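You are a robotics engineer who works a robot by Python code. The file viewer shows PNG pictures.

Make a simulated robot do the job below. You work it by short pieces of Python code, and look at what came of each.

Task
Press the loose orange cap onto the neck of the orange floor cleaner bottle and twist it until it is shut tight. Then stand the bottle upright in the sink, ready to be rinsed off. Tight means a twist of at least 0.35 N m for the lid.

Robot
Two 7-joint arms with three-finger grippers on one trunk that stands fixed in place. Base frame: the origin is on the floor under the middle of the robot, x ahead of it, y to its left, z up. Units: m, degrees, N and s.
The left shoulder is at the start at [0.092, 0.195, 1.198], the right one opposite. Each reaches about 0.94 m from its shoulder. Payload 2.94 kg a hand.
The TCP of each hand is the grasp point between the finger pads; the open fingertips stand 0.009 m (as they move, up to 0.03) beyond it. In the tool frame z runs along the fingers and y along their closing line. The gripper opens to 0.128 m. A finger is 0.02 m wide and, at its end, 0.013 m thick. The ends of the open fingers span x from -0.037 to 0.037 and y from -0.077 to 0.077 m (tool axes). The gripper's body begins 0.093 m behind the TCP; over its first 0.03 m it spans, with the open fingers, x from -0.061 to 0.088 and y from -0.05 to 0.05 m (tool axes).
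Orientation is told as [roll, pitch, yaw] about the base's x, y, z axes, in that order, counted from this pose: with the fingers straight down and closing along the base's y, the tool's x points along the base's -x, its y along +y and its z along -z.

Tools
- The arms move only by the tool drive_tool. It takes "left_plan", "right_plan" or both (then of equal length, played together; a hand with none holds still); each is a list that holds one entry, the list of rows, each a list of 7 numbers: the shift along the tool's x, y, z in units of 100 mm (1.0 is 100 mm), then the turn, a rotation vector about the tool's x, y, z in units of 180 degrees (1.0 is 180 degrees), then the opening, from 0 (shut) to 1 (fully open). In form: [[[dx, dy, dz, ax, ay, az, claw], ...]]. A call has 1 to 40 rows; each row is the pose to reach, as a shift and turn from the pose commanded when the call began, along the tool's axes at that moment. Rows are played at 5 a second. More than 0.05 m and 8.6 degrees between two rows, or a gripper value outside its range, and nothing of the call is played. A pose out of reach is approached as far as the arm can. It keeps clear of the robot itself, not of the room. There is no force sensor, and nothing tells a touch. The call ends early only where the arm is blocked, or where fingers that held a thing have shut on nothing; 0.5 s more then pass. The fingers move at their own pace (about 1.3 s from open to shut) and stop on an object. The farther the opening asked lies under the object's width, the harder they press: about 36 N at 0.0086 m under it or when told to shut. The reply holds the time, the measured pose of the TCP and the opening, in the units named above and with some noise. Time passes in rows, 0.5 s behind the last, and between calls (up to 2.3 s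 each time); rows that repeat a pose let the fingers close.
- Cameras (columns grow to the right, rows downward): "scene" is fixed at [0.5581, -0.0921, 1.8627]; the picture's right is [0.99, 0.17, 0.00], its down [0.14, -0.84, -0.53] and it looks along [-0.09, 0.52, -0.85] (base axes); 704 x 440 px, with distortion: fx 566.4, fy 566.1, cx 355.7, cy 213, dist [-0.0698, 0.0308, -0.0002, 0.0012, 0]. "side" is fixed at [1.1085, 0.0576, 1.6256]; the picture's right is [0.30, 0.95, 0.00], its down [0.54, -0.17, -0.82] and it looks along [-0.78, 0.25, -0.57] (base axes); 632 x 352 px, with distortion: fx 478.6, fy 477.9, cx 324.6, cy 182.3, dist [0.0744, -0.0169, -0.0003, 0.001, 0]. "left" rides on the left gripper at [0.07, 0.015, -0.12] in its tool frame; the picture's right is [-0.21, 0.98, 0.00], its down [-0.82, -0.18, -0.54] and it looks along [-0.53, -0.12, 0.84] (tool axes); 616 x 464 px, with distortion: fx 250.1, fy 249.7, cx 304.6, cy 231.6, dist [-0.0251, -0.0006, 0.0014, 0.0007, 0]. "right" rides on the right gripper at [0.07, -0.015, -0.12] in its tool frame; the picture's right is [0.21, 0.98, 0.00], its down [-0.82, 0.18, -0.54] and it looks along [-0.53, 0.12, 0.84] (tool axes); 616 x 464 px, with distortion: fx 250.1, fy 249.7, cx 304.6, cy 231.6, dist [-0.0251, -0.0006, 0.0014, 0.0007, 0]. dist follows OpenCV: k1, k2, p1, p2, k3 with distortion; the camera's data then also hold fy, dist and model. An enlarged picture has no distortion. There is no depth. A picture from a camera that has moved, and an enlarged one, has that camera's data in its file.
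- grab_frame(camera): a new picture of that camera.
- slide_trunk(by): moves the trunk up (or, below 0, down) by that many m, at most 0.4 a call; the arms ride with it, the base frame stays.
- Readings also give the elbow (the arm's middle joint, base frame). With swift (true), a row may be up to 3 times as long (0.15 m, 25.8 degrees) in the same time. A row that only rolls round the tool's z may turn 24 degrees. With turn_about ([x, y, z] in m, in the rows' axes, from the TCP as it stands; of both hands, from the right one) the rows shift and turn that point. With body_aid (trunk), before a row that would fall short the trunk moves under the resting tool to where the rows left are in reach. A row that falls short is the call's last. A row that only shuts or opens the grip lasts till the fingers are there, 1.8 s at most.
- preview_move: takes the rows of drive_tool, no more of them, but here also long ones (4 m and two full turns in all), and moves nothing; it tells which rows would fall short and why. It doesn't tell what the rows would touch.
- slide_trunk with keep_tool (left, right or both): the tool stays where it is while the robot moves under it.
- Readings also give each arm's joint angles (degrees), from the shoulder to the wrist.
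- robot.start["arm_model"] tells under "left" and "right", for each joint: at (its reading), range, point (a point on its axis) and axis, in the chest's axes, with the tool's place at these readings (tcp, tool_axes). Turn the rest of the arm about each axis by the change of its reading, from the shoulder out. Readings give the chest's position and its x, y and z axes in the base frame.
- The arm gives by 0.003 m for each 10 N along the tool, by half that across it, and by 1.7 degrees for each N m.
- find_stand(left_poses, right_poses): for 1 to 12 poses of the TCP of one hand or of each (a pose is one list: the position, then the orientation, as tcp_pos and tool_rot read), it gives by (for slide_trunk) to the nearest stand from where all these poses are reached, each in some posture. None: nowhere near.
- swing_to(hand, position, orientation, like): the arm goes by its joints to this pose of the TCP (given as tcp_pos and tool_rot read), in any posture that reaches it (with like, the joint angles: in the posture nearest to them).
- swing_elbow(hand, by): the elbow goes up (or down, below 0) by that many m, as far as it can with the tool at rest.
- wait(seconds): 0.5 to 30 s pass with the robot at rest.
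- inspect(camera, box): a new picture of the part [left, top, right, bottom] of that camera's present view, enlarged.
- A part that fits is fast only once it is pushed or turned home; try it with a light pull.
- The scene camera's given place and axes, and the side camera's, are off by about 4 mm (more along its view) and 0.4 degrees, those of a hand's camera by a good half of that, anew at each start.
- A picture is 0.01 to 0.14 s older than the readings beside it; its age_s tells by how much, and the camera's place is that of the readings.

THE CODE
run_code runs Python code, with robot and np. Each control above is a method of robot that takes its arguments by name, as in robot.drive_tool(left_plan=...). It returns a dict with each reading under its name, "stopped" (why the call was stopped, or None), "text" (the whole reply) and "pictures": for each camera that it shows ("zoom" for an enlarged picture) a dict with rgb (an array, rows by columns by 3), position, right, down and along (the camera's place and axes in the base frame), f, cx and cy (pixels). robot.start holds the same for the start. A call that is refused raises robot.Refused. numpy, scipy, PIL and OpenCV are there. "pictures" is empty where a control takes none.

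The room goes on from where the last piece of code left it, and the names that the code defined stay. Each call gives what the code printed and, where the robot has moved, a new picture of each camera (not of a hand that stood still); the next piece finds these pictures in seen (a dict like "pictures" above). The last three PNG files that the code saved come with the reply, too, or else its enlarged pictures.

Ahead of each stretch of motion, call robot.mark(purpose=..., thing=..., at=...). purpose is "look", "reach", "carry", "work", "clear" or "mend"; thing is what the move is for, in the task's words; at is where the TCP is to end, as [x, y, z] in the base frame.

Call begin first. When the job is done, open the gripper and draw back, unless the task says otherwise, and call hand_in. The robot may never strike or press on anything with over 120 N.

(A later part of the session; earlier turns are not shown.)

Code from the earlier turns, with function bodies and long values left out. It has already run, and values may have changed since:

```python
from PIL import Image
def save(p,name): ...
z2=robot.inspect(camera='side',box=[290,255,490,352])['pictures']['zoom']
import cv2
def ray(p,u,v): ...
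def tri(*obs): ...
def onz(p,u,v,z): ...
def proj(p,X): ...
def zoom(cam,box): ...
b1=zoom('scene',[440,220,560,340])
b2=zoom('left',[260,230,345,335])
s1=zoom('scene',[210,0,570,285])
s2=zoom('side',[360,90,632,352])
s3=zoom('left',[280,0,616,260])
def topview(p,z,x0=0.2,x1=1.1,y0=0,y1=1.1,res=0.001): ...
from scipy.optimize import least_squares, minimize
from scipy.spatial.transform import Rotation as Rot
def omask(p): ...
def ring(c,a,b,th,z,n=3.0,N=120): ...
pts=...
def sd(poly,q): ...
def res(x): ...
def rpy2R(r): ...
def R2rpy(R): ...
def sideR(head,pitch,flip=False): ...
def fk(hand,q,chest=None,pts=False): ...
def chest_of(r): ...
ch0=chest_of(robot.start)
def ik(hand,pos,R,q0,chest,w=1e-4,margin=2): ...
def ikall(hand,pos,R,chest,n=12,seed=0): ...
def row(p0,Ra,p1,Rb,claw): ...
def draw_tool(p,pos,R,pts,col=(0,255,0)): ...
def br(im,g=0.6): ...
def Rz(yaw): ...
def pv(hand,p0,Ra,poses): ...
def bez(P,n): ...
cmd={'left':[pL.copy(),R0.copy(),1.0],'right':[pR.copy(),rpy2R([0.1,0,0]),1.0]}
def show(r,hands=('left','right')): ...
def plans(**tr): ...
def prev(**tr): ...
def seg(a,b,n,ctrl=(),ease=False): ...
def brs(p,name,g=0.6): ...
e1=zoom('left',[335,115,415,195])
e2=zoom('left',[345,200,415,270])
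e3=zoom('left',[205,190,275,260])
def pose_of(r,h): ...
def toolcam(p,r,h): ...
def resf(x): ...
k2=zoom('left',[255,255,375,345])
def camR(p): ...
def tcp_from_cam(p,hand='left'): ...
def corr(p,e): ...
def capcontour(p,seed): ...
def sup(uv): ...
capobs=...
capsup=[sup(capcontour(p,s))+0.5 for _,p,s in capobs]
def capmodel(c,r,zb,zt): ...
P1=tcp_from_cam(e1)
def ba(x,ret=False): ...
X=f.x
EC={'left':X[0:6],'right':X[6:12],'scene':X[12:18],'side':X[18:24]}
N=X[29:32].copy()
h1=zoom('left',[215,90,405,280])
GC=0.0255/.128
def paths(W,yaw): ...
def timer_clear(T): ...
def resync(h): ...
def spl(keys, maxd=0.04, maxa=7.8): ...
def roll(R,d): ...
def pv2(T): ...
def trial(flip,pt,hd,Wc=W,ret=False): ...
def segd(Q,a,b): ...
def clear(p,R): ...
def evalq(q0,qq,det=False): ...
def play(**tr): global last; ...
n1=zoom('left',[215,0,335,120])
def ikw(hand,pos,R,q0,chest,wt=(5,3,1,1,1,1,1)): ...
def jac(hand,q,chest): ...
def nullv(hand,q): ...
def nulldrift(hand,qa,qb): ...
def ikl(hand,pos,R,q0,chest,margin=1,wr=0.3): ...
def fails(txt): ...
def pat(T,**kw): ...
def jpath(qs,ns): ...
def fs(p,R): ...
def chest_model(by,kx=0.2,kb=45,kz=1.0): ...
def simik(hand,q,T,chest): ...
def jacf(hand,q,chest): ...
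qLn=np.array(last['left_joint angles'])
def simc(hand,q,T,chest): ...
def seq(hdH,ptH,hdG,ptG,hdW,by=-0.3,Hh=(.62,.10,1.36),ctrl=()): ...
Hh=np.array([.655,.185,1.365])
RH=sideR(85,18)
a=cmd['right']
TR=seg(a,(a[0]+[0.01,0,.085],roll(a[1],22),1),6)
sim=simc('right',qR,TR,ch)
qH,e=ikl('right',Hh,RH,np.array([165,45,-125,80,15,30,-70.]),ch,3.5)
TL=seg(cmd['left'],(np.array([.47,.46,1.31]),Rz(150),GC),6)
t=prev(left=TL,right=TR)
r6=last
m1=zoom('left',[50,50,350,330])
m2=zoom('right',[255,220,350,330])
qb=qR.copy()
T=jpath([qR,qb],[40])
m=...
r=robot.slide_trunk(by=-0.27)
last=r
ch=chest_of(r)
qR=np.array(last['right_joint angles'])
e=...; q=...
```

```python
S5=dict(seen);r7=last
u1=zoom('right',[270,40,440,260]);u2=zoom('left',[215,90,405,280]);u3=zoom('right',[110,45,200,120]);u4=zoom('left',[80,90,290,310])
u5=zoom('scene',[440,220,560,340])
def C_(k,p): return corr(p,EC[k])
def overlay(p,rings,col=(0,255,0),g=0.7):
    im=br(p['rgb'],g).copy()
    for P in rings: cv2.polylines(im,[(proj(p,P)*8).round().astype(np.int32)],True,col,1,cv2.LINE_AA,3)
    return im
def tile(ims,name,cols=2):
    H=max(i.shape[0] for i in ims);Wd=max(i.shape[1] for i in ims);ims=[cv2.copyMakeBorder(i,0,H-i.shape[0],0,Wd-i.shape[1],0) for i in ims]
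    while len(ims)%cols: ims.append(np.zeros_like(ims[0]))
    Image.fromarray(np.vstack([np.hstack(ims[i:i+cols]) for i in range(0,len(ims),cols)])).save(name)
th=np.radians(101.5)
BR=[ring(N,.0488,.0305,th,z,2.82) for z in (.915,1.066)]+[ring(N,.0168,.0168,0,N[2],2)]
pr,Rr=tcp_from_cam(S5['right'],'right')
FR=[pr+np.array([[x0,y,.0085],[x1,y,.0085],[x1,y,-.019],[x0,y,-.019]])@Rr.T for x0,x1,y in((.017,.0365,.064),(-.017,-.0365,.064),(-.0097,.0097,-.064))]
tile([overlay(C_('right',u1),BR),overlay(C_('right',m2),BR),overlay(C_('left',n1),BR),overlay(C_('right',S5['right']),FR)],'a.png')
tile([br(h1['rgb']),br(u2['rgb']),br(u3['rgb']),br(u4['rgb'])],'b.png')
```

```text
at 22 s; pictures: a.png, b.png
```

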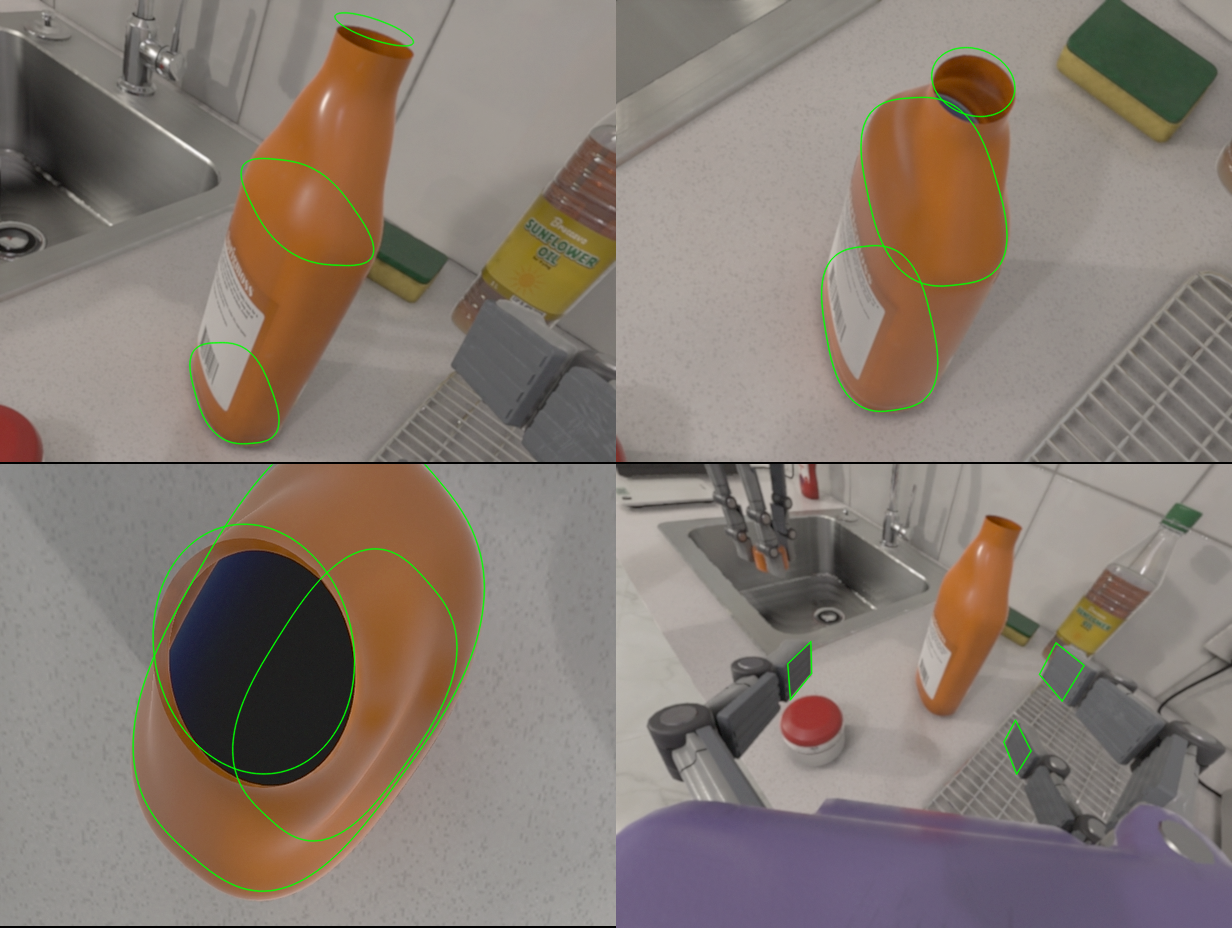

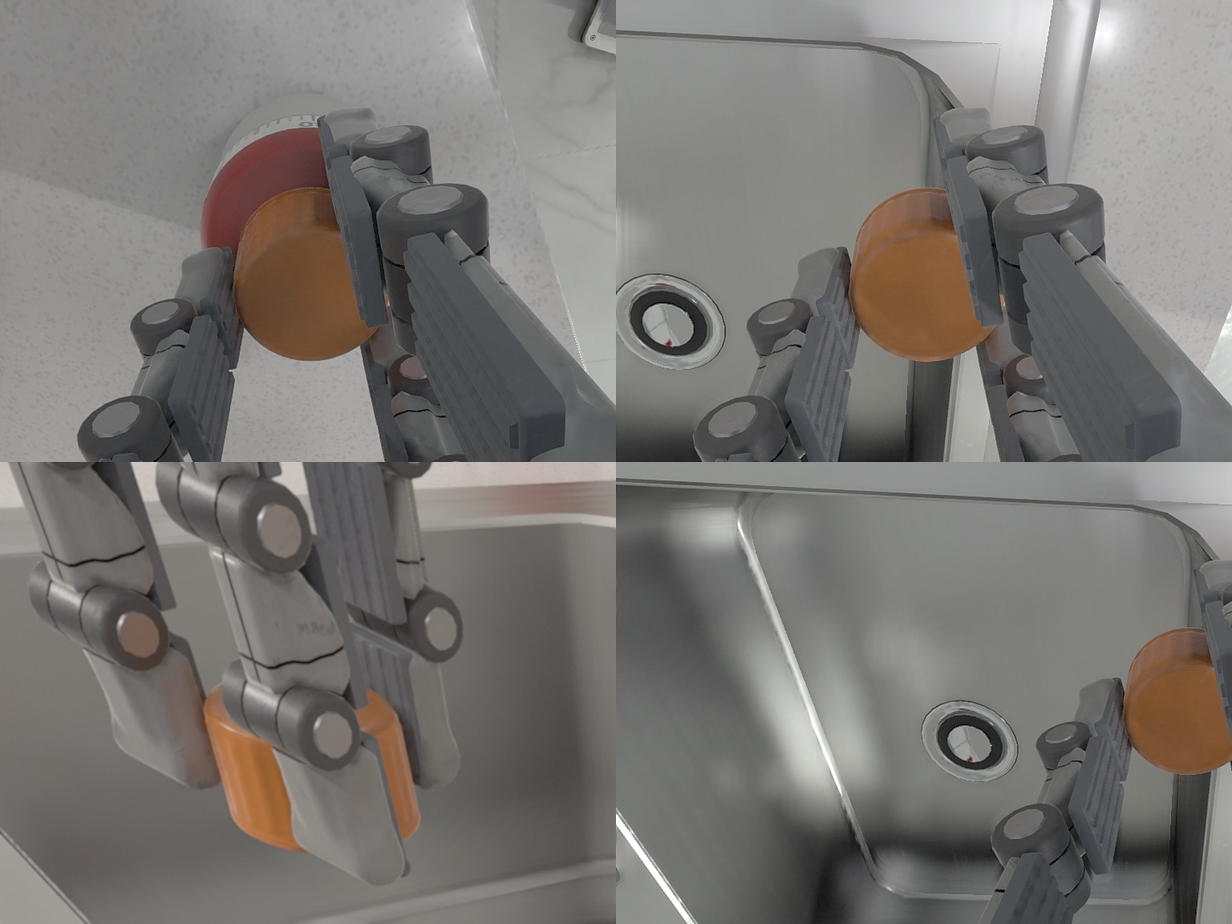

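```python
def ext(uv): return np.array([uv[:,0].min(),uv[:,0].max(),uv[:,1].min(),uv[:,1].max()])
neckobs=[('right',u1,(338,414,24,57)),('right',m2,(317,399,55,124)),('left',n1,(153,356,74,323)),('scene',b1,(371,457,40,114)),('side',z2,(430,512,89,148)),('left',b2,(270,344,377,424))]
drobs=[('left',u4,(305,402,239,320)),('left',m1,(348,400,190,239)),('left',k2,(75,253,283,397)),('scene',s1,(304,362,246,292)),('side',s2,(407,461,255,294))]
P5=tcp_from_cam(S5['right'],'right')
def ba2(x,ret=False):
    E={'left':x[0:6],'right':x[6:12],'scene':x[12:18],'side':x[18:24]}
    cx,cy,r_,zb,zt=x[24:29];xi,xo,w,zt1,L,zt2=x[35:41];rn,rd,zo=x[41:44]
    out=[x[0:3]/.0023,x[3:6]/.005,x[6:9]/.0023,x[9:12]/.005,x[12:15]/[.004,.004,.007],x[15:18]/.007,x[18:21]/[.004,.004,.007],x[21:24]/.007,np.array([(zt2-.024)/.01,(zo-.0085)/.002])]
    M=capmodel((cx,cy),r_,zb,zt)
    for (k,p,_),s in zip(capobs,capsup): out.append((sup(proj(corr(p,E[k]),M))-s)/4)
    for k,p,e in neckobs: out.append((ext(proj(corr(p,E[k]),ring(x[29:31],rn,rn,0,x[31],2)))-e)/1.0)
    for k,p,e in drobs: out.append((ext(proj(corr(p,E[k]),ring(x[32:34],rd,rd,0,x[34],2)))-e)/1.0)
    h=0.0353
    O=[(e1,(172,88),(xo,h,zt1)),(e1,(195,290),(xi,h,zt1)),(e1,(248,155),(xo,h,zt1-L)),(e1,(263,382),(xi,h,zt1-L)),
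       (e2,(182,92),(-xi,h,zt1)),(e2,(200,252),(-xo,h,zt1)),(e2,(260,240),(-xi,h,zt1-L)),(e2,(268,405),(-xo,h,zt1-L)),
       (e3,(343,58),(w,-h,zt1)),(e3,(410,230),(-w,-h,zt1)),(e3,(265,208),(w,-h,zt1-L)),(e3,(343,395),(-w,-h,zt1-L))]
    for p,uv,X_ in O: out.append((proj(corr(p,E['left']),P1[0]+P1[1]@X_)[0]-uv)/6)
    for uv,X_ in (((194.5,179),(w,-.064,zo)),((195,209),(-w,-.064,zo)),((442,181),(xo,.064,zo)),((426,211.5),(xi,.064,zo)),((401,259),(-xi,.064,zo)),((389.5,281),(-xo,.064,zo))):
        out.append((proj(corr(S5['right'],E['right']),P5[0]+P5[1]@X_)[0]-uv)/1.2)
    return out if ret else np.concatenate(out)
f=least_squares(ba2,np.r_[X,.0168,.043,.0085],x_scale=.001);X2=f.x;sg=np.sqrt(np.diag(np.linalg.inv(f.jac.T@f.jac)))
print(X2[:24].reshape(4,6));print('cap',X2[24:29],sg[24:29]);print('neck',X2[29:32],sg[29:32]);print('drain',X2[32:35],sg[32:35]);print('fing',X2[35:],sg[35:])
print([round(float(np.sqrt((o**2).mean())),1) for o in ba2(X2,True)])
EC={'left':X2[0:6],'right':X2[6:12],'scene':X2[12:18],'side':X2[18:24]};N=X2[29:32].copy()
pts2=[('scene',b1,pts['b1'][2]),('left',b2,pts['b2'][2]),('right',u1,[(232,212),(215,270),(197,340),(193,365),(200,400),(215,430),(240,443),(265,440),(278,422),(310,368),(345,308),(372,262)]),('right',m2,[(208,300),(215,345),(235,392),(262,410),(295,408),(315,392),(345,340),(380,275),(236,185),(222,232)])]
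def res2(x):
    a,b,th,n,z0,z1_=x;r=[]
    P=np.vstack([ring(N,a,b,th,z0,n),ring(N,a,b,th,z1_,n)])
    for k,p,q in pts2: r+=list(sd(cv2.convexHull(proj(C_(k,p),P).astype(np.float32)),q))
    return np.array(r)
f=least_squares(res2,[0.049,0.03,np.radians(101),2.8,0.91,1.065],diff_step=1e-3,x_scale=[.01,.01,.1,1,.01,.01]);print(f.x,np.degrees(f.x[2]),np.abs(f.fun).mean());BP=f.x
print('rim',tri((C_('scene',s1),299,421),(C_('side',s2),259,254),(C_('left',s3),31,309)))
```

```text
[[-0.0004 -0.0004  0.0029 -0.0049  0.0063  0.0065]
 [-0.0019 -0.0004  0.0033  0.0012 -0.0059 -0.0054]
 [-0.0022  0.0019  0.003   0.0037 -0.0021 -0.006 ]
 [-0.0008 -0.0013  0.0037 -0.0013  0.0006 -0.0126]]
cap [0.5665 0.2409 0.0196 0.9691 0.9932] [0.0002 0.0002 0.0002 0.0008 0.0008]
neck [0.7182 0.3438 1.1422] [0.0002 0.0002 0.0005]
drain [0.4681 0.7234 0.7396] [0.0006 0.0015 0.0015]
fing [0.017  0.0364 0.0097 0.0266 0.0277 0.024  0.0169 0.0459 0.0088] [0.0003 0.0003 0.0003 0.0009 0.0007 0.01   0.0001 0.0003 0.0009]
[0.8, 1.2, 1.0, 0.9, 0.5, 0.6, 0.4, 1.0, 0.1, 0.2, 0.2, 0.6, 0.5, 0.3, 0.4, 1.1, 0.8, 0.7, 0.2, 0.4, 0.4, 1.1, 0.2, 0.6, 0.4, 0.4, 0.4, 0.6, 1.8, 1.1, 0.4, 0.6, 1.5, 1.5, 0.5, 0.1, 1.7, 1.9, 1.0, 0.9, 0.8, 0.9, 0.2, 0.3]
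[0.0493 0.0302 1.7953 2.6537 0.9152 1.0678] 102.86039105936234 1.3114546690796327
rim (array([0.4784, 0.3663, 0.9082]), [0.0024, 0.001, 0.0025])
at 22 s; pictures: none, as the robot has not moved
```

```python
RG=sideR(88,18);gB=np.array([N[0],N[1],1.02])-0.002*RG[:,2]
T=seg(cmd['right'],(gB,RG,0.85),11,ctrl=(gB-0.12*RG[:,2]+[0.005,0,0],))
T=[(p,R,1.0 if i<9 else (0.9 if i==9 else 0.8)) for i,(p,R,c) in enumerate(T)]
print(np.array([R.T@(gB-p) for p,R,c in T]).round(3));print(timer_clear(T));s_=pat(T);print(s_);assert 'X' not in s_
robot.mark(purpose='reach',thing='orange floor cleaner bottle',at=gB.tolist())
r=play(right=T);show(r)
if not r['stopped']:
    r=play(right=[(gB,RG,0.66),(gB,RG,0.57),(gB,RG,0.0)]);show(r)
v1=zoom('scene',[420,215,580,375]);v2=zoom('side',[350,255,510,352]);tile([br(v1['rgb']),br(v2['rgb'])],'a.png')
```

```text
[[-0.017  0.038  0.166]
 [-0.014  0.03   0.154]
 [-0.011  0.023  0.141]
 [-0.009  0.016  0.127]
 [-0.006  0.011  0.112]
 [-0.004  0.007  0.096]
 [-0.003  0.004  0.079]
 [-0.002  0.001  0.061]
 [-0.001 -0.     0.041]
 [-0.    -0.     0.021]
 [ 0.     0.     0.   ]]
[0.075 0.067 0.06  0.054 0.048 0.045 0.045 0.046 0.045 0.045 0.047]
........... 
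t 24.6 stopped None
  left [0.4709, 0.4568, 1.0404] [-0.2, -0.1, 150.1] 0.0284 [76.1, 130.2, -9.7, 89.4, 124.3, -113.7, 162.6] | cmd [0.47, 0.458, 1.0401] [-0.3, -0.0, 150.2]
  right [0.7148, 0.343, 1.0185] [-1.2, 72.0, -92.9] 0.1018 [162.0, 29.5, -113.9, 58.5, 21.4, 37.0, -77.8] | cmd [0.7181, 0.3419, 1.0206] [0.0, 72.0, -92.0]
t 26.6 stopped None
  left [0.4708, 0.4568, 1.0403] [-0.2, -0.1, 150.1] 0.0284 [76.0, 130.2, -9.6, 89.4, 124.3, -113.6, 162.6] | cmd [0.47, 0.458, 1.0401] [-0.3, -0.0, 150.2]
  right [0.7148, 0.343, 1.019] [0.6, 71.9, -91.2] 0.0615 [162.1, 29.5, -113.9, 58.5, 21.1, 36.8, -78.1] | cmd [0.7181, 0.3419, 1.0206] [0.0, 72.0, -92.0]
at 27 s; pictures: scene, right, side, a.png
```

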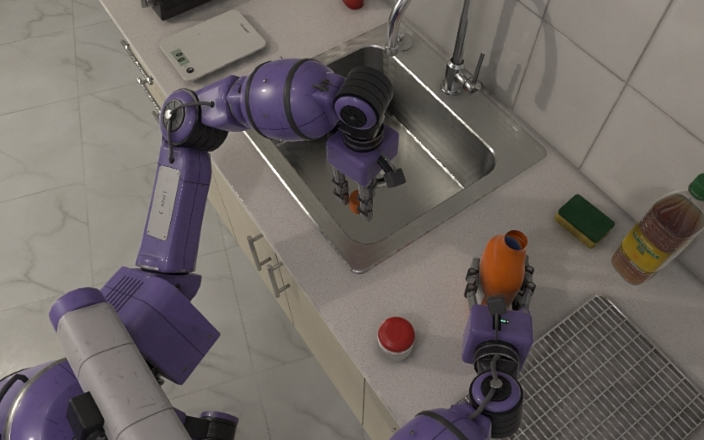

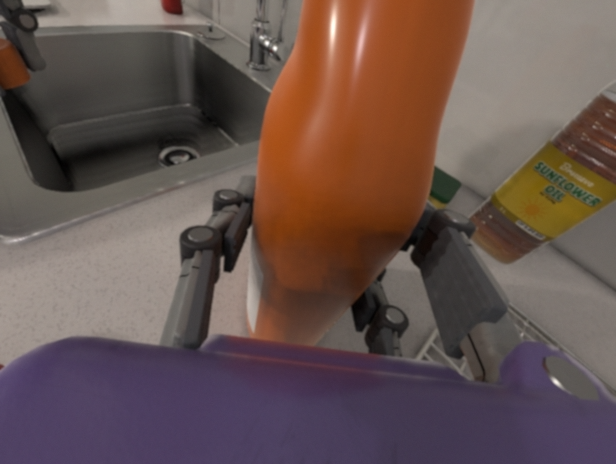

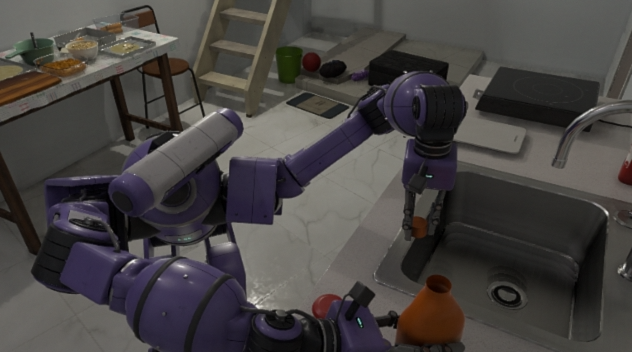

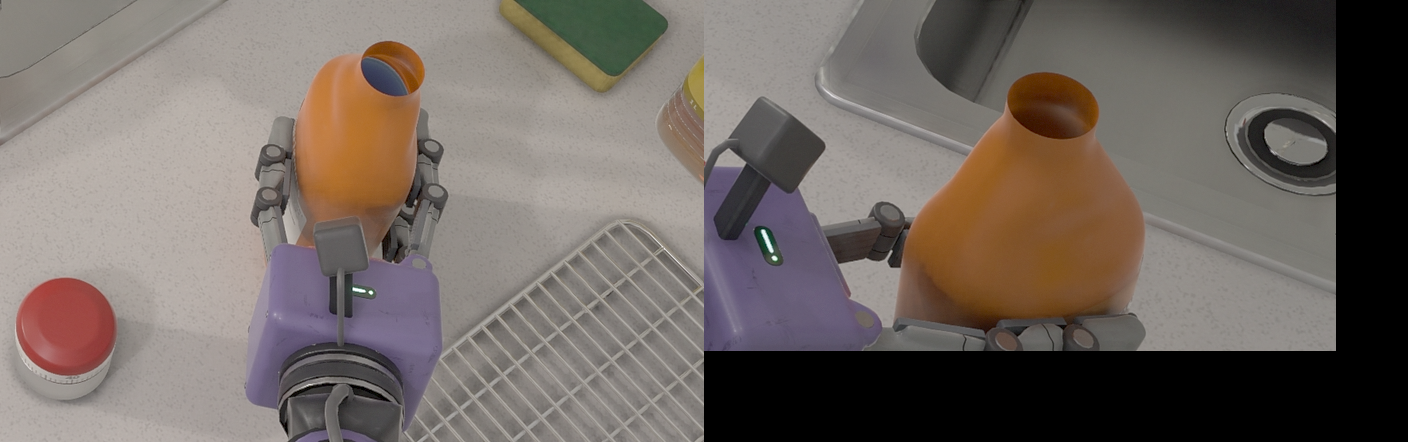

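```python
r8=last;S6=dict(seen)
Ng,res_=tri((C_('scene',v1),393,68.5),(C_('side',v2),1052.5-704,105.5));print(Ng,res_)
PG=tcp_from_cam(S6['right'],'right');print(PG[0],PG[1].round(3));neck_t=PG[1].T@(Ng-PG[0]);up_t=PG[1].T@[0,0,1.];print(neck_t,up_t)
def chest_model(by,kx=0.222,kb=56,kz=0.99):
    return ch0[0]+[-kx*by,0,kz*by],Rot.from_euler('y',27.6-kb*by,degrees=True).as_matrix()
qR=np.array(last['right_joint angles']);ch=chest_of(last)
for Wk_,hd in (((.52,.24,1.15),85),((.49,.24,1.15),95),((.47,.25,1.15),100),((.47,.25,1.15),110)):
    Wk=(np.array(Wk_),sideR(hd,18),0)
    D=[(*t,ch) for t in seg(cmd['right'],Wk,12,ctrl=(gB+[0,0,.14],))]
    E=[(*Wk,chest_model(b)) for b in np.linspace(-.27,0,16)[1:]]
    print(Wk_,hd,pat([d[:3] for d in D]));print(simc('right',qR,D+E,ch)[2::3].round(0))
    for b in (0,-.03):
        ql,el=ikl('left',np.array(Wk_)+[0,0,.175],Rz(120),qLn,chest_model(b),1,3);print('  L',b,ql.round(0),round(el,3))
```

```text
[0.7161 0.3448 1.1422] [0.0001, 0.0001]
[0.7162 0.3436 1.0196] [[ 0.007  0.999  0.032]
 [ 0.312 -0.032  0.95 ]
 [ 0.95   0.004 -0.312]]
[ 0.1169  0.0003 -0.0371] [ 0.9502  0.0036 -0.3117]
(0.52, 0.24, 1.15) 85 ............ 
[[ 168.   30. -116.   58.   21.   39.  -72.    0.    0.]
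 [ 170.   38. -107.   67.    6.   35.  -59.    0.    0.]
 [ 170.   48.  -96.   84.  -17.   28.  -38.    0.    0.]
 [ 170.   59.  -88.  104.  -43.   24.   -9.    0.    0.]
 [ 163.   59.  -90.  108.  -45.   18.  -11.    0.    0.]
 [ 162.   58. -100.  111.  -19.    9.  -39.    0.    7.]
 [ 162.   54. -113.  112.   59.   10. -119.    0.   19.]
 [ 162.   47. -125.  112.   88.   22. -148.    0.   33.]
 [ 162.   35. -139.  110.   99.   38. -156.    0.   42.]]
  L 0 [  -6.  143.   60.   79.  131. -106.  154.] 0.0
  L -0.03 [  -3.  144.   61.   74.  131. -111.  154.] 0.0
(0.49, 0.24, 1.15) 95 ............ 
[[ 167.   30. -115.   55.   21.   43.  -73.    0.    0.]
 [ 170.   36. -109.   64.   12.   41.  -66.    0.    0.]
 [ 170.   47.  -98.   81.   -4.   35.  -52.    0.    0.]
 [ 170.   59.  -88.  103.  -20.   28.  -33.    0.    0.]
 [ 162.   59.  -89.  107.  -20.   24.  -39.    0.    0.]
 [ 162.   57. -101.  110.    7.   19.  -69.    0.   10.]
 [ 162.   53. -114.  111.   43.   20. -107.    0.   22.]
 [ 162.   46. -126.  110.   69.   29. -133.    0.   33.]
 [ 162.   34. -140.  108.   85.   44. -147.    0.   43.]]
  L 0 [  -3.  139.   61.   85.  131. -107.  158.] 0.0
  L -0.03 [   0.  141.   61.   81.  132. -111.  158.] 0.0
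(0.47, 0.25, 1.15) 100 ............ 
[[ 166.   29. -115.   53.   21.   45.  -73.    0.    0.]
 [ 170.   35. -110.   62.   14.   44.  -68.    0.    0.]
 [ 170.   46.  -98.   80.   -0.   38.  -56.    0.    0.]
 [ 170.   57.  -88.  102.  -13.   30.  -41.    0.    0.]
 [ 162.   57.  -89.  106.  -13.   26.  -47.    0.    0.]
 [ 162.   55. -101.  108.   12.   22.  -74.    0.   10.]
 [ 162.   51. -113.  110.   41.   24. -106.    0.   21.]
 [ 162.   44. -126.  109.   64.   32. -130.    0.   32.]
 [ 162.   32. -140.  107.   81.   46. -144.    0.   42.]]
  L 0 [   2.  137.   57.   89.  133. -107.  159.] 0.0
  L -0.03 [  -1.  137.   66.   85.  131. -114.  161.] 0.0
(0.47, 0.25, 1.15) 110 ............ 
[[ 165.   28. -114.   50.   20.   49.  -74.    0.    0.]
 [ 170.   32. -113.   55.   21.   53.  -73.    0.    0.]
 [ 170.   42. -101.   72.    9.   49.  -66.    0.    0.]
 [ 170.   54.  -92.   94.    2.   42.  -59.    0.    0.]
 [ 162.   54.  -92.   98.    2.   38.  -65.    0.    0.]
 [ 162.   52. -104.  100.   19.   37.  -84.    0.    9.]
 [ 162.   47. -116.  101.   37.   39. -105.    0.   18.]
 [ 162.   40. -130.  101.   54.   46. -123.    0.   27.]
 [ 162.   26. -145.   98.   72.   60. -137.    0.   37.]]
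  L 0 [   2.  137.   57.   89.  133. -107.  159.] 0.0
  L -0.03 [  -1.  137.   66.   85.  131. -114.  161.] 0.0
at 27 s; pictures: scene, side
```

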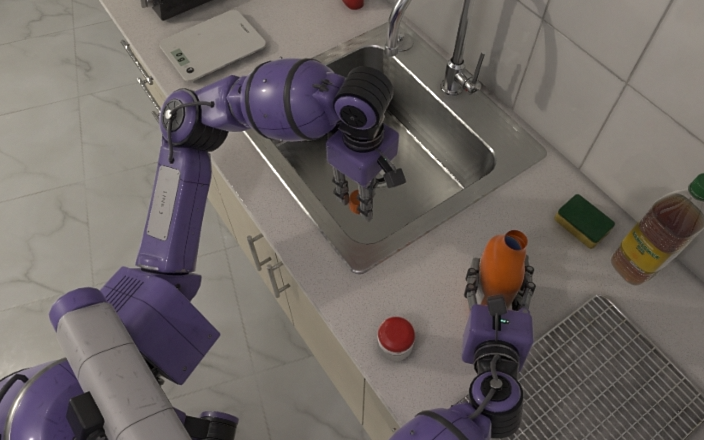

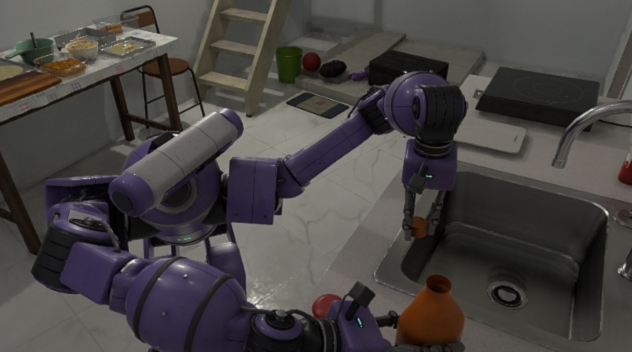

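```python
cmd['right'][2]=0.0
Wk=(np.array([.49,.245,1.155]),sideR(92,18),0.0)
T=seg(cmd['right'],Wk,14,ctrl=(gB+[0,0,.15],),ease=True);s_=pat(T);print(s_);assert 'X' not in s_
robot.mark(purpose='carry',thing='orange floor cleaner bottle, to where the cap can be put on',at=Wk[0].tolist())
r=play(right=T);show(r)
```

```text
.............. 
t 29.8 stopped None
  left [0.4712, 0.4572, 1.04] [-0.2, -0.1, 150.1] 0.0284 [76.1, 130.1, -9.8, 89.6, 124.2, -113.5, 162.7] | cmd [0.47, 0.458, 1.0401] [-0.3, -0.0, 150.2]
  right [0.4886, 0.2439, 1.1545] [-0.4, 72.0, -88.2] 0.0615 [164.5, 57.9, -79.4, 103.8, -39.1, 29.2, -15.5] | cmd [0.49, 0.245, 1.155] [-0.0, 72.0, -88.0]
at 30 s; pictures: scene, right, side
```

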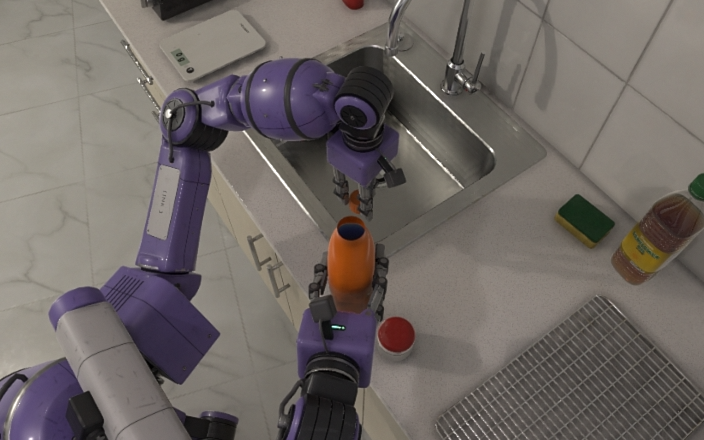

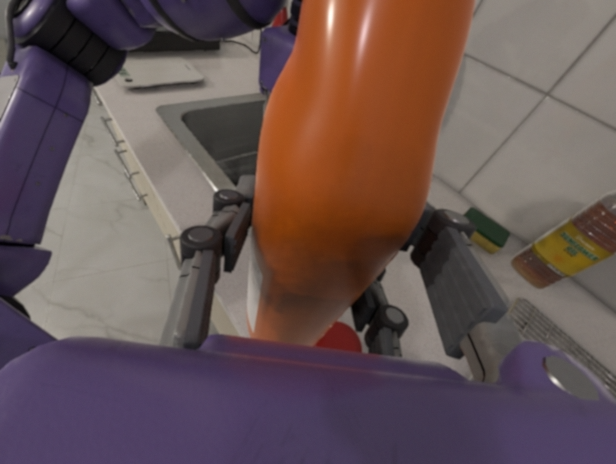

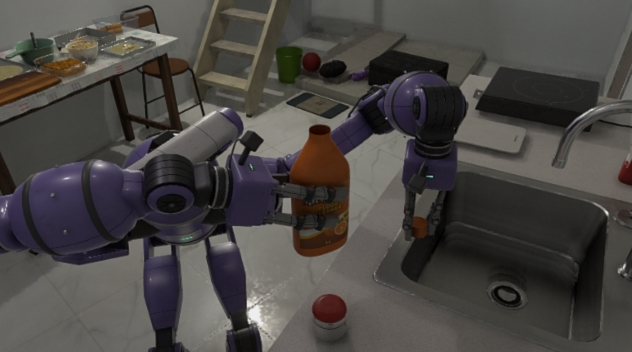

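```python
S7=dict(seen);w1=zoom('side',[250,110,390,270]);w2=zoom('scene',[300,205,400,305])
robot.mark(purpose='carry',thing='orange cap to the neck of the floor cleaner bottle',at=[0.49,0.247,1.33])
r=robot.slide_trunk(by=0.27,keep_tool='right');last=r;print(r['text'])
```

```text
clock: 30.7
left_tcp_pos: [0.4716, 0.4574, 1.0483]
left_tool_rot: [-0.1, -0.1, 150.0]
left_opening: 0.0284
left_joint angles: [74.3, 129.8, -8.9, 89.1, 124.2, -113.3, 162.5]
left_elbow: [0.1691, 0.4958, 1.1363]
right_tcp_pos: [0.4915, 0.2443, 1.1535]
right_tool_rot: [-0.8, 72.1, -88.4]
right_opening: 0.0615
right_joint angles: [162.8, 58.0, -79.7, 104.5, -39.1, 28.2, -16.5]
right_elbow: [0.4433, -0.3044, 1.1565]
right hand out of reach, approached as far as the arm can: row 1
trunk travel left (down, up): [-0.157, 0.39]
chest position: [0.1111, -0.0003, 0.9521]
chest axes: [[0.7407, -0.0002, -0.6719], [0.0, 1.0, -0.0003], [0.6719, 0.0002, 0.7407]]
at 31 s; pictures: scene, left, side, 440_zoom.png, 441_zoom.png
```

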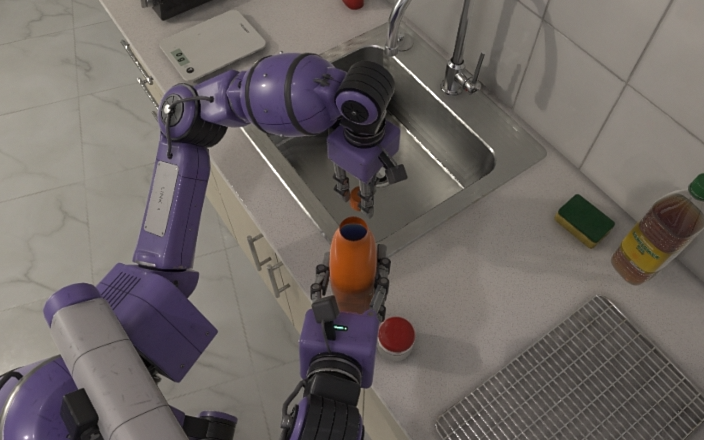

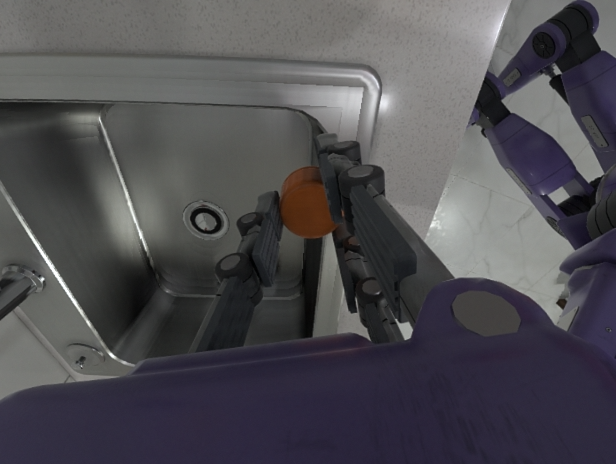

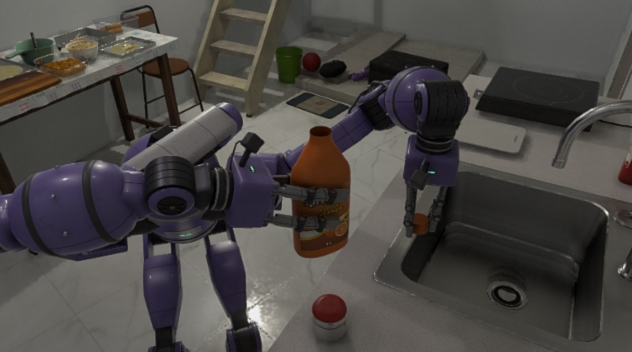

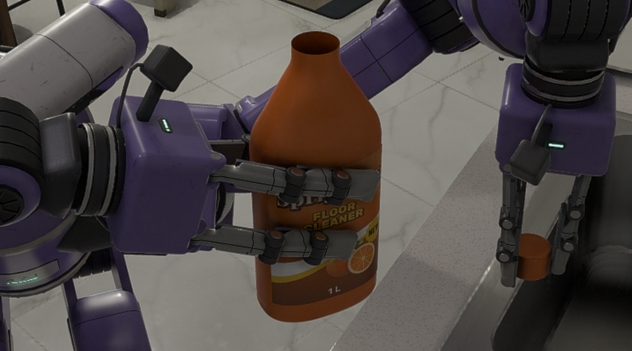

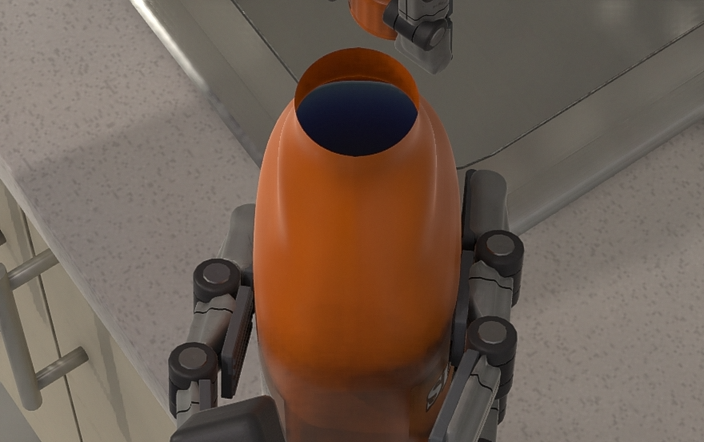

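```python
r=robot.slide_trunk(by=0.26);last=r;print(r['text'])
resync('left');resync('right');ch=chest_of(r);qR=np.array(r['right_joint angles'])
```

```text
clock: 31.6
left_tcp_pos: [0.4712, 0.4576, 1.0601]
left_tool_rot: [0.1, -0.2, 150.0]
left_opening: 0.0284
left_joint angles: [71.8, 129.2, -7.6, 88.6, 123.9, -113.0, 162.4]
left_elbow: [0.1668, 0.4963, 1.1559]
right_tcp_pos: [0.4918, 0.2453, 1.1669]
right_tool_rot: [-1.0, 72.1, -88.6]
right_opening: 0.0615
right_joint angles: [161.6, 57.8, -79.5, 104.0, -38.6, 28.4, -17.5]
right_elbow: [0.4426, -0.3073, 1.1691]
right hand out of reach, approached as far as the arm can: row 1 (row 1: the arm would meet the robot's body; short by 0.247 m and 0.0 degrees)
trunk travel left (down, up): [-0.169, 0.378]
chest position: [0.1074, 0.0016, 0.9662]
chest axes: [[0.7491, -0.0003, -0.6625], [0.0, 1.0, -0.0005], [0.6625, 0.0003, 0.7491]]
at 32 s; pictures: scene, right, left, side
```

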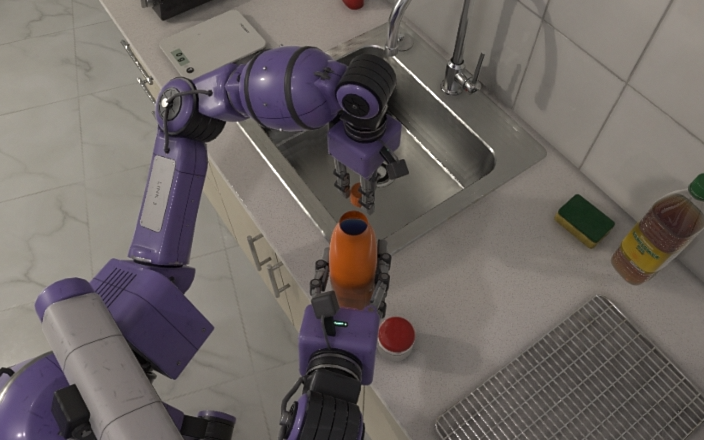

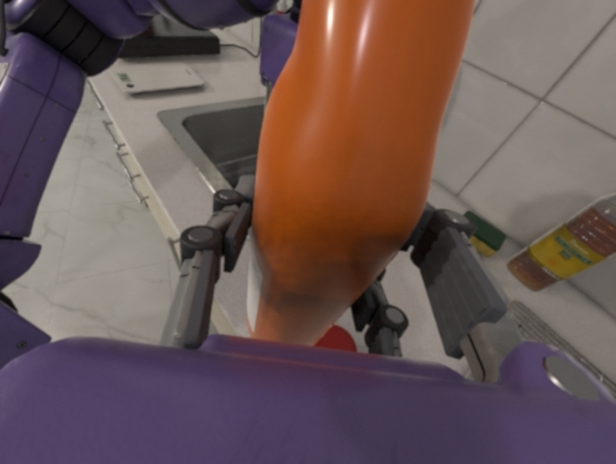

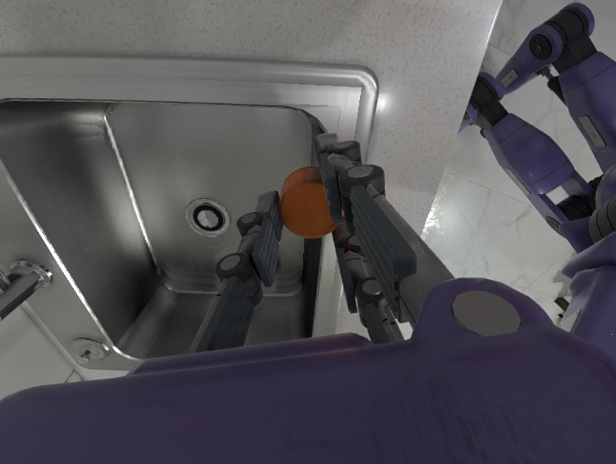

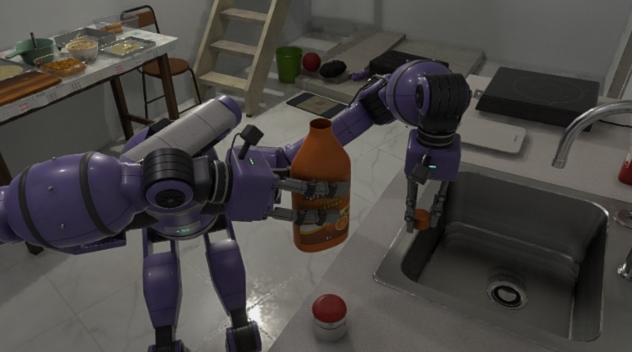

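```python
by0=(ch[0][2]-ch0[0][2])/0.99;print(by0)
pr,Rr,_=cmd['right']
def fixq1(p,R,q,q1,c_):
    def f(x):
        pp,Rt=fk('right',np.r_[q1,x],c_);return np.r_[pp-p,0.3*cv2.Rodrigues(Rt@R.T)[0].ravel()]
    s=least_squares(f,q[1:],x_scale=50);return np.r_[q1,s.x]
for hd in (60,75,92,105,120):
    R=sideR(hd,18);q=fixq1(pr,R,qR,169,ch)
    E=[(pr+[0,0,b-by0],R,0,chest_model(b)) for b in np.linspace(by0,0,11)[1:]]
    print(hd,q.round(0),(fk('right',q,ch,True)[2][3]-fk('right',qR,ch,True)[2][3]).round(3),simik('right',q,E,ch)[:,0].round(1))
E=[(Hh+[0,0,b],RH,0,chest_model(b)) for b in np.linspace(0,-.27,11)[1:]];print(simik('right',r6['right_joint angles'],E,ch)[:,0].round(1))
E=[(np.array(r6['left_tcp_pos'])+[0,0,b],Rz(150),0,chest_model(b)) for b in np.linspace(0,-.27,11)[1:]];print(simik('left',r6['left_joint angles'],E,ch)[-1].round(1))
```

```text
-0.24393939393939398
60 [ 169.   55.  -77.  118. -109.   45.   68.] [-0.02   0.021  0.037] [167.4 166.1 164.8 163.5 162.2 160.8 159.5 158.2 156.9 155.6]
75 [169.  59. -83. 114. -85.  27.  38.] [-0.025 -0.004  0.031] [167.2 165.5 163.8 162.1 160.3 158.5 156.7 154.8 152.8 150.9]
92 [169.  59. -90. 104. -24.  25. -29.] [-0.022 -0.001  0.028] [166.6 164.5 162.5 160.5 158.5 156.5 154.6 152.7 150.8 148.9]
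105 [169.  55. -94.  95.   2.  39. -59.] [-0.014  0.02   0.03 ] [167.  165.3 163.6 161.9 160.2 158.6 156.9 155.3 153.6 152. ]
120 [ 169.   48. -100.   81.   14.   59.  -74.] [-0.003  0.063  0.031] [167.1 165.6 164.  162.4 160.8 159.2 157.7 156.1 154.5 152.9]
[163.2 165.3 167.5 169.6 170.  170.  170.  170.  170.  170. ]
[  75.1  128.1   -7.1   88.9  122.9 -115.   163.7    0. ]
at 32 s; pictures: none, as the robot has not moved
```

```python
robot.mark(purpose='mend',thing='orange floor cleaner bottle: room for the right shoulder while the trunk rises',at=[0.49,0.245,1.33])
r=robot.swing_elbow(hand='right',by=0.03);last=r;print(r['text'])
q1=r['right_joint angles'][0]
if q1>164:
    r=robot.slide_trunk(by=float(round((q1-161.7)/82,3)));last=r;print(r['text'])
resync('left');resync('right');ch=chest_of(r);qR=np.array(r['right_joint angles'])
```

```text
clock: 32.4
left_tcp_pos: [0.4694, 0.4583, 1.0615]
left_tool_rot: [0.0, -0.1, 150.1]
left_opening: 0.0284
left_joint angles: [71.9, 129.3, -7.7, 88.6, 123.9, -113.0, 162.4]
left_elbow: [0.1669, 0.4962, 1.1493]
right_tcp_pos: [0.4895, 0.2467, 1.1671]
right_tool_rot: [-0.7, 72.1, -88.2]
right_opening: 0.0615
right_joint angles: [167.9, 58.3, -88.2, 104.2, -25.9, 25.2, -27.7]
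right_elbow: [0.4219, -0.3072, 1.1933]
trunk travel left (down, up): [-0.169, 0.378]
chest position: [0.1066, 0.0006, 0.9662]
chest axes: [[0.7498, -0.0002, -0.6616], [0.0, 1.0, -0.0003], [0.6616, 0.0002, 0.7498]]
clock: 33.9
left_tcp_pos: [0.4716, 0.4584, 1.1373]
left_tool_rot: [0.2, 0.0, 150.0]
left_opening: 0.0284
left_joint angles: [57.0, 132.2, -4.7, 85.4, 127.7, -107.1, 158.3]
left_elbow: [0.1533, 0.4788, 1.259]
right_tcp_pos: [0.4921, 0.2448, 1.2425]
right_tool_rot: [-0.1, 71.9, -87.6]
right_opening: 0.0615
right_joint angles: [165.5, 57.1, -93.3, 101.3, -13.5, 25.6, -40.8]
right_elbow: [0.3957, -0.3002, 1.2864]
trunk travel left (down, up): [-0.245, 0.302]
chest position: [0.0858, 0.0007, 1.0468]
chest axes: [[0.7958, -0.0003, -0.6056], [0.0, 1.0, -0.0004], [0.6056, 0.0003, 0.7958]]
at 34 s; pictures: scene, right, left, side
```

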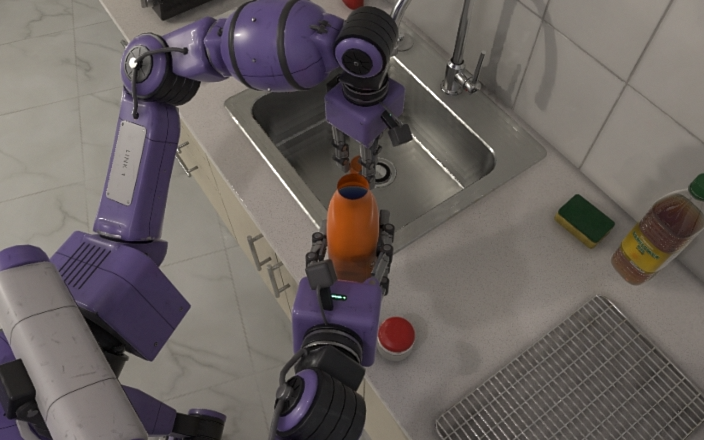

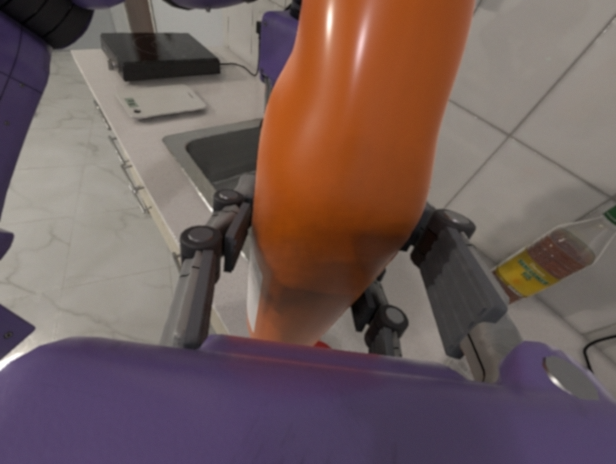

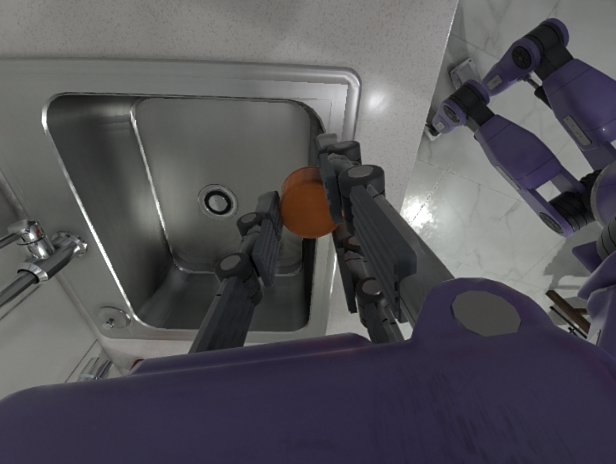

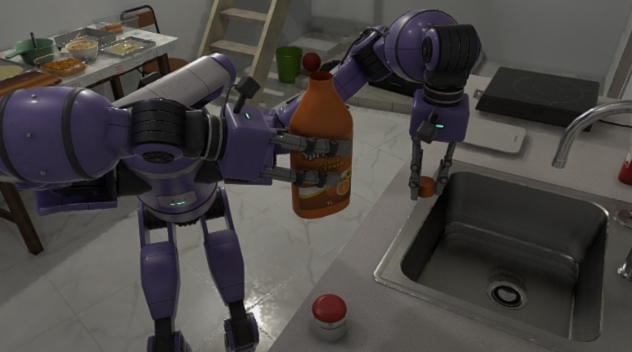

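```python
robot.mark(purpose='carry',thing='orange cap to the neck of the floor cleaner bottle',at=[0.49,0.25,1.28])
r=robot.slide_trunk(by=0.11);last=r;print(r['text'])
resync('left');resync('right');ch=chest_of(r);qR=np.array(r['right_joint angles']);qLn=np.array(r['left_joint angles'])
by0=ch[0][2]-ch0[0][2]
for x,y,z,hd in ((.49,.245,1.15,92),(.49,.245,1.13,92),(.49,.245,1.13,100),(.49,.245,1.13,80)):
    z+=by0
    T=seg(cmd['right'],(np.array([x,y,z]),sideR(hd,18),0),16)
    print(x,y,round(z,3),hd,pat(T),simc('right',qR,T,ch)[-1].round(0))
    ql,el=ikl('left',np.array([x,y,z+.175]),Rz(120),qLn,ch,1,3);print('  L',ql.round(0),round(el,3),prev(left=[(np.array([x,y,z+.18]),Rz(120),GC)]))
```

```text
clock: 35.8
left_tcp_pos: [0.4726, 0.459, 1.2469]
left_tool_rot: [0.0, 0.2, 150.0]
left_opening: 0.0284
left_joint angles: [39.8, 132.9, 3.8, 80.3, 129.3, -105.6, 155.9]
left_elbow: [0.1511, 0.4671, 1.3753]
right_tcp_pos: [0.4915, 0.2452, 1.3523]
right_tool_rot: [0.3, 71.9, -87.4]
right_opening: 0.0615
right_joint angles: [163.3, 55.1, -98.7, 97.0, 0.2, 28.0, -53.1]
right_elbow: [0.3643, -0.2897, 1.4092]
trunk travel left (down, up): [-0.355, 0.192]
chest position: [0.064, 0.0012, 1.1484]
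chest axes: [[0.8501, -0.0003, -0.5265], [0.0, 1.0, -0.0005], [0.5265, 0.0004, 0.8501]]
0.49 0.245 1.091 92 ....X..X.X..X... robot's body [ 162.   41. -132.  113.   88.   32. -153.    0.   35.]
  L [  15.  142.   42.   88.  138. -103.  154.] 0.0 every row is in reach
0.49 0.245 1.071 92 ....X.X..X...... robot's body [ 162.   38. -135.  113.   92.   36. -157.    0.   37.]
  L [  15.  140.   41.   91.  137. -100.  155.] 0.0 every row is in reach
0.49 0.245 1.071 100 ...X..X..X....X. robot's body [ 162.   35. -138.  106.   77.   44. -145.    0.   35.]
  L [  15.  140.   41.   91.  137. -100.  155.] 0.0 every row is in reach
0.49 0.245 1.071 80 ....X..XXX...... robot's body [ 170.   30. -142.  120.  121.   43. -172.    1.   26.]
  L [  15.  140.   41.   91.  137. -100.  155.] 0.0 every row is in reach
at 36 s; pictures: scene, right, left, side
```

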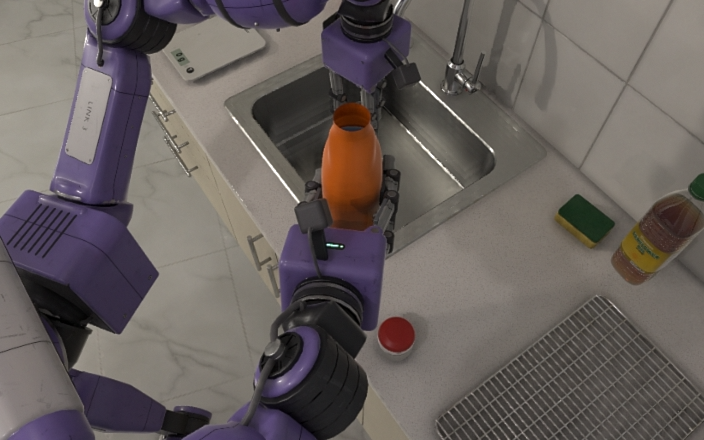

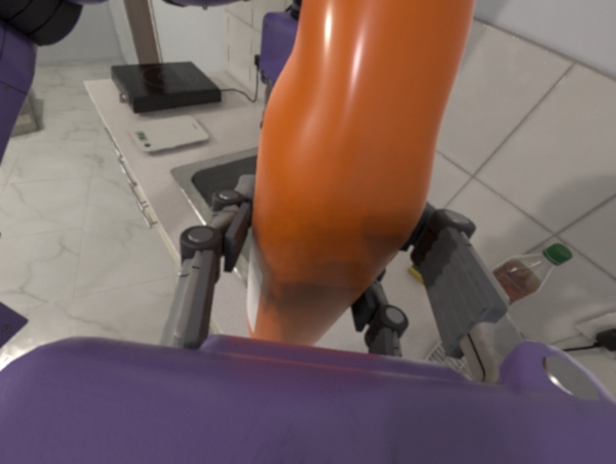

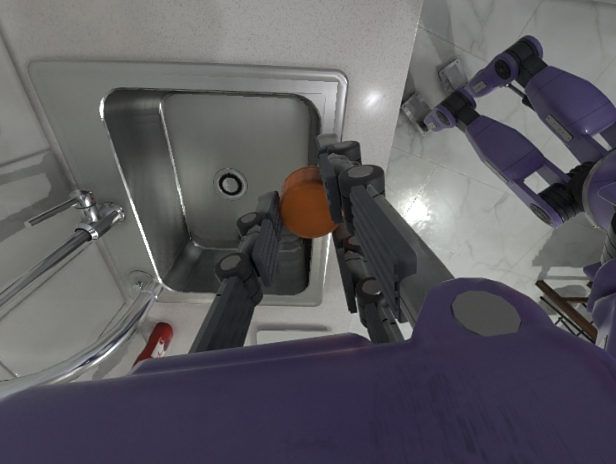

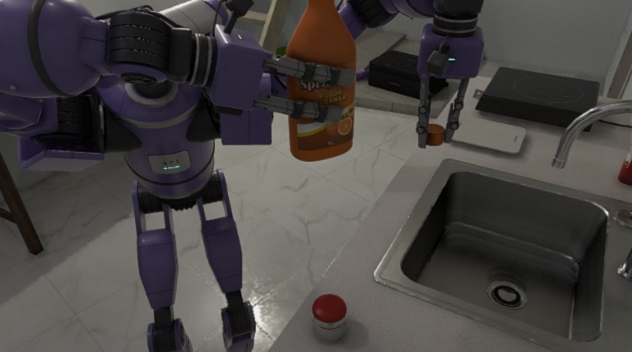

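```python
def swing_eval(qa,qb):
    tl=[];P=[]
    for s in np.linspace(0,1,11):
        p,R=fk('right',qa+(qb-qa)*s,ch);tl.append(np.degrees(np.arccos(np.clip((R@up_t)[2],-1,1))));P.append(p)
    P=np.array(P);return round(max(tl),1),P[5].round(3)
for x,y,z in ((.49,.245,1.115),(.51,.26,1.115)):
  print(prev(left=[(np.array([x,y,z+.18]),Rz(125),GC)]),ikl('left',np.array([x,y,z+.18]),Rz(125),qLn,ch,1,3))
  for hd in (50,65,80,92,105):
    for seed in ([162,42,-125,112,70,30,-140.],[162,42,-125,112,-30,-30,-30.]):
        q=fixq1(np.array([x,y,z]),sideR(hd,18),np.array(seed),161.5,ch);print(x,y,z,hd,q.round(0),swing_eval(qR,q))
for n_ in (25,40):
  for hd in (92,105): print(n_,hd,pat(seg(cmd['right'],(np.array([.49,.245,1.115]),sideR(hd,18),0),n_)))
```

```text
every row is in reach (array([  15.0996,  143.8882,   43.067 ,   82.279 ,  138.6809, -106.5351,  157.6213]), np.float64(9.530192936641466e-06))
0.49 0.245 1.115 50 [ 162.   39. -112.  131.   16.  -53.  -53.] (np.float64(5.7), array([0.493, 0.298, 1.235]))
0.49 0.245 1.115 50 [ 162.   39. -112.  131.   16.  -53.  -53.] (np.float64(5.7), array([0.493, 0.298, 1.235]))
0.49 0.245 1.115 65 [ 162.   44. -118.  128.  173.   34. -223.] (np.float64(23.6), array([0.416, 0.288, 1.312]))
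0.49 0.245 1.115 65 [ 162.   44. -118.  128.   -7.  -34.  -43.] (np.float64(1.8), array([0.504, 0.273, 1.219]))
0.49 0.245 1.115 80 [ 162.   46. -124.  121.  126.   22. -186.] (np.float64(10.5), array([0.453, 0.273, 1.265]))
0.49 0.245 1.115 80 [ 162.   46. -124.  121.  -54.  -22.   -6.] (np.float64(5.9), array([0.536, 0.252, 1.205]))
0.49 0.245 1.115 92 [ 162.   44. -128.  113.   82.   28. -147.] (np.float64(3.0), array([0.468, 0.262, 1.233]))
0.49 0.245 1.115 92 [ 162.   44. -128.  113.  -98.  -28.   33.] (np.float64(7.3), array([0.581, 0.248, 1.218]))
0.49 0.245 1.115 105 [ 162.   39. -133.  102.   62.   44. -130.] (np.float64(5.2), array([0.474, 0.255, 1.211]))
0.49 0.245 1.115 105 [ 162.   39. -133.  102. -118.  -44.   50.] (np.float64(13.6), array([0.619, 0.258, 1.248]))
every row is in reach (array([  13.26  ,  145.3892,   40.9208,   77.6904,  138.3626, -106.2862,  152.9976]), np.float64(9.25219227882699e-06))
0.51 0.26 1.115 50 [ 162.   37. -113.  126.   16.  -50.  -52.] (np.float64(5.4), array([0.503, 0.302, 1.236]))
0.51 0.26 1.115 50 [ 162.   37. -113.  126.   16.  -50.  -52.] (np.float64(5.4), array([0.503, 0.302, 1.236]))
0.51 0.26 1.115 65 [ 162.   42. -119.  123.  171.   32. -220.] (np.float64(22.0), array([0.431, 0.295, 1.308]))
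0.51 0.26 1.115 65 [ 162.   42. -119.  123.   -9.  -32.  -40.] (np.float64(2.2), array([0.515, 0.278, 1.219]))
0.51 0.26 1.115 80 [ 162.   43. -125.  116.  120.   22. -178.] (np.float64(9.3), array([0.464, 0.28 , 1.261]))
0.51 0.26 1.115 80 [ 162.   43. -125.  116.  -60.  -22.    2.] (np.float64(5.8), array([0.551, 0.259, 1.207]))
0.51 0.26 1.115 92 [ 162.   41. -129.  107.   80.   30. -143.] (np.float64(3.2), array([0.477, 0.269, 1.23 ]))
0.51 0.26 1.115 92 [ 162.   41. -129.  107. -100.  -30.   37.] (np.float64(7.2), array([0.596, 0.256, 1.223]))
0.51 0.26 1.115 105 [ 162.   35. -135.   96.   63.   47. -129.] (np.float64(6.3), array([0.483, 0.263, 1.209]))
0.51 0.26 1.115 105 [ 162.   35. -135.   96. -117.  -47.   51.] (np.float64(14.7), array([0.635, 0.266, 1.253]))
25 92 .......X....X....X.....X. robot's body
25 105 .....X.....X......X...... robot's body
40 92 ................X......X.......X........ robot's body
40 105 ........................................
at 36 s; pictures: scene, side
```

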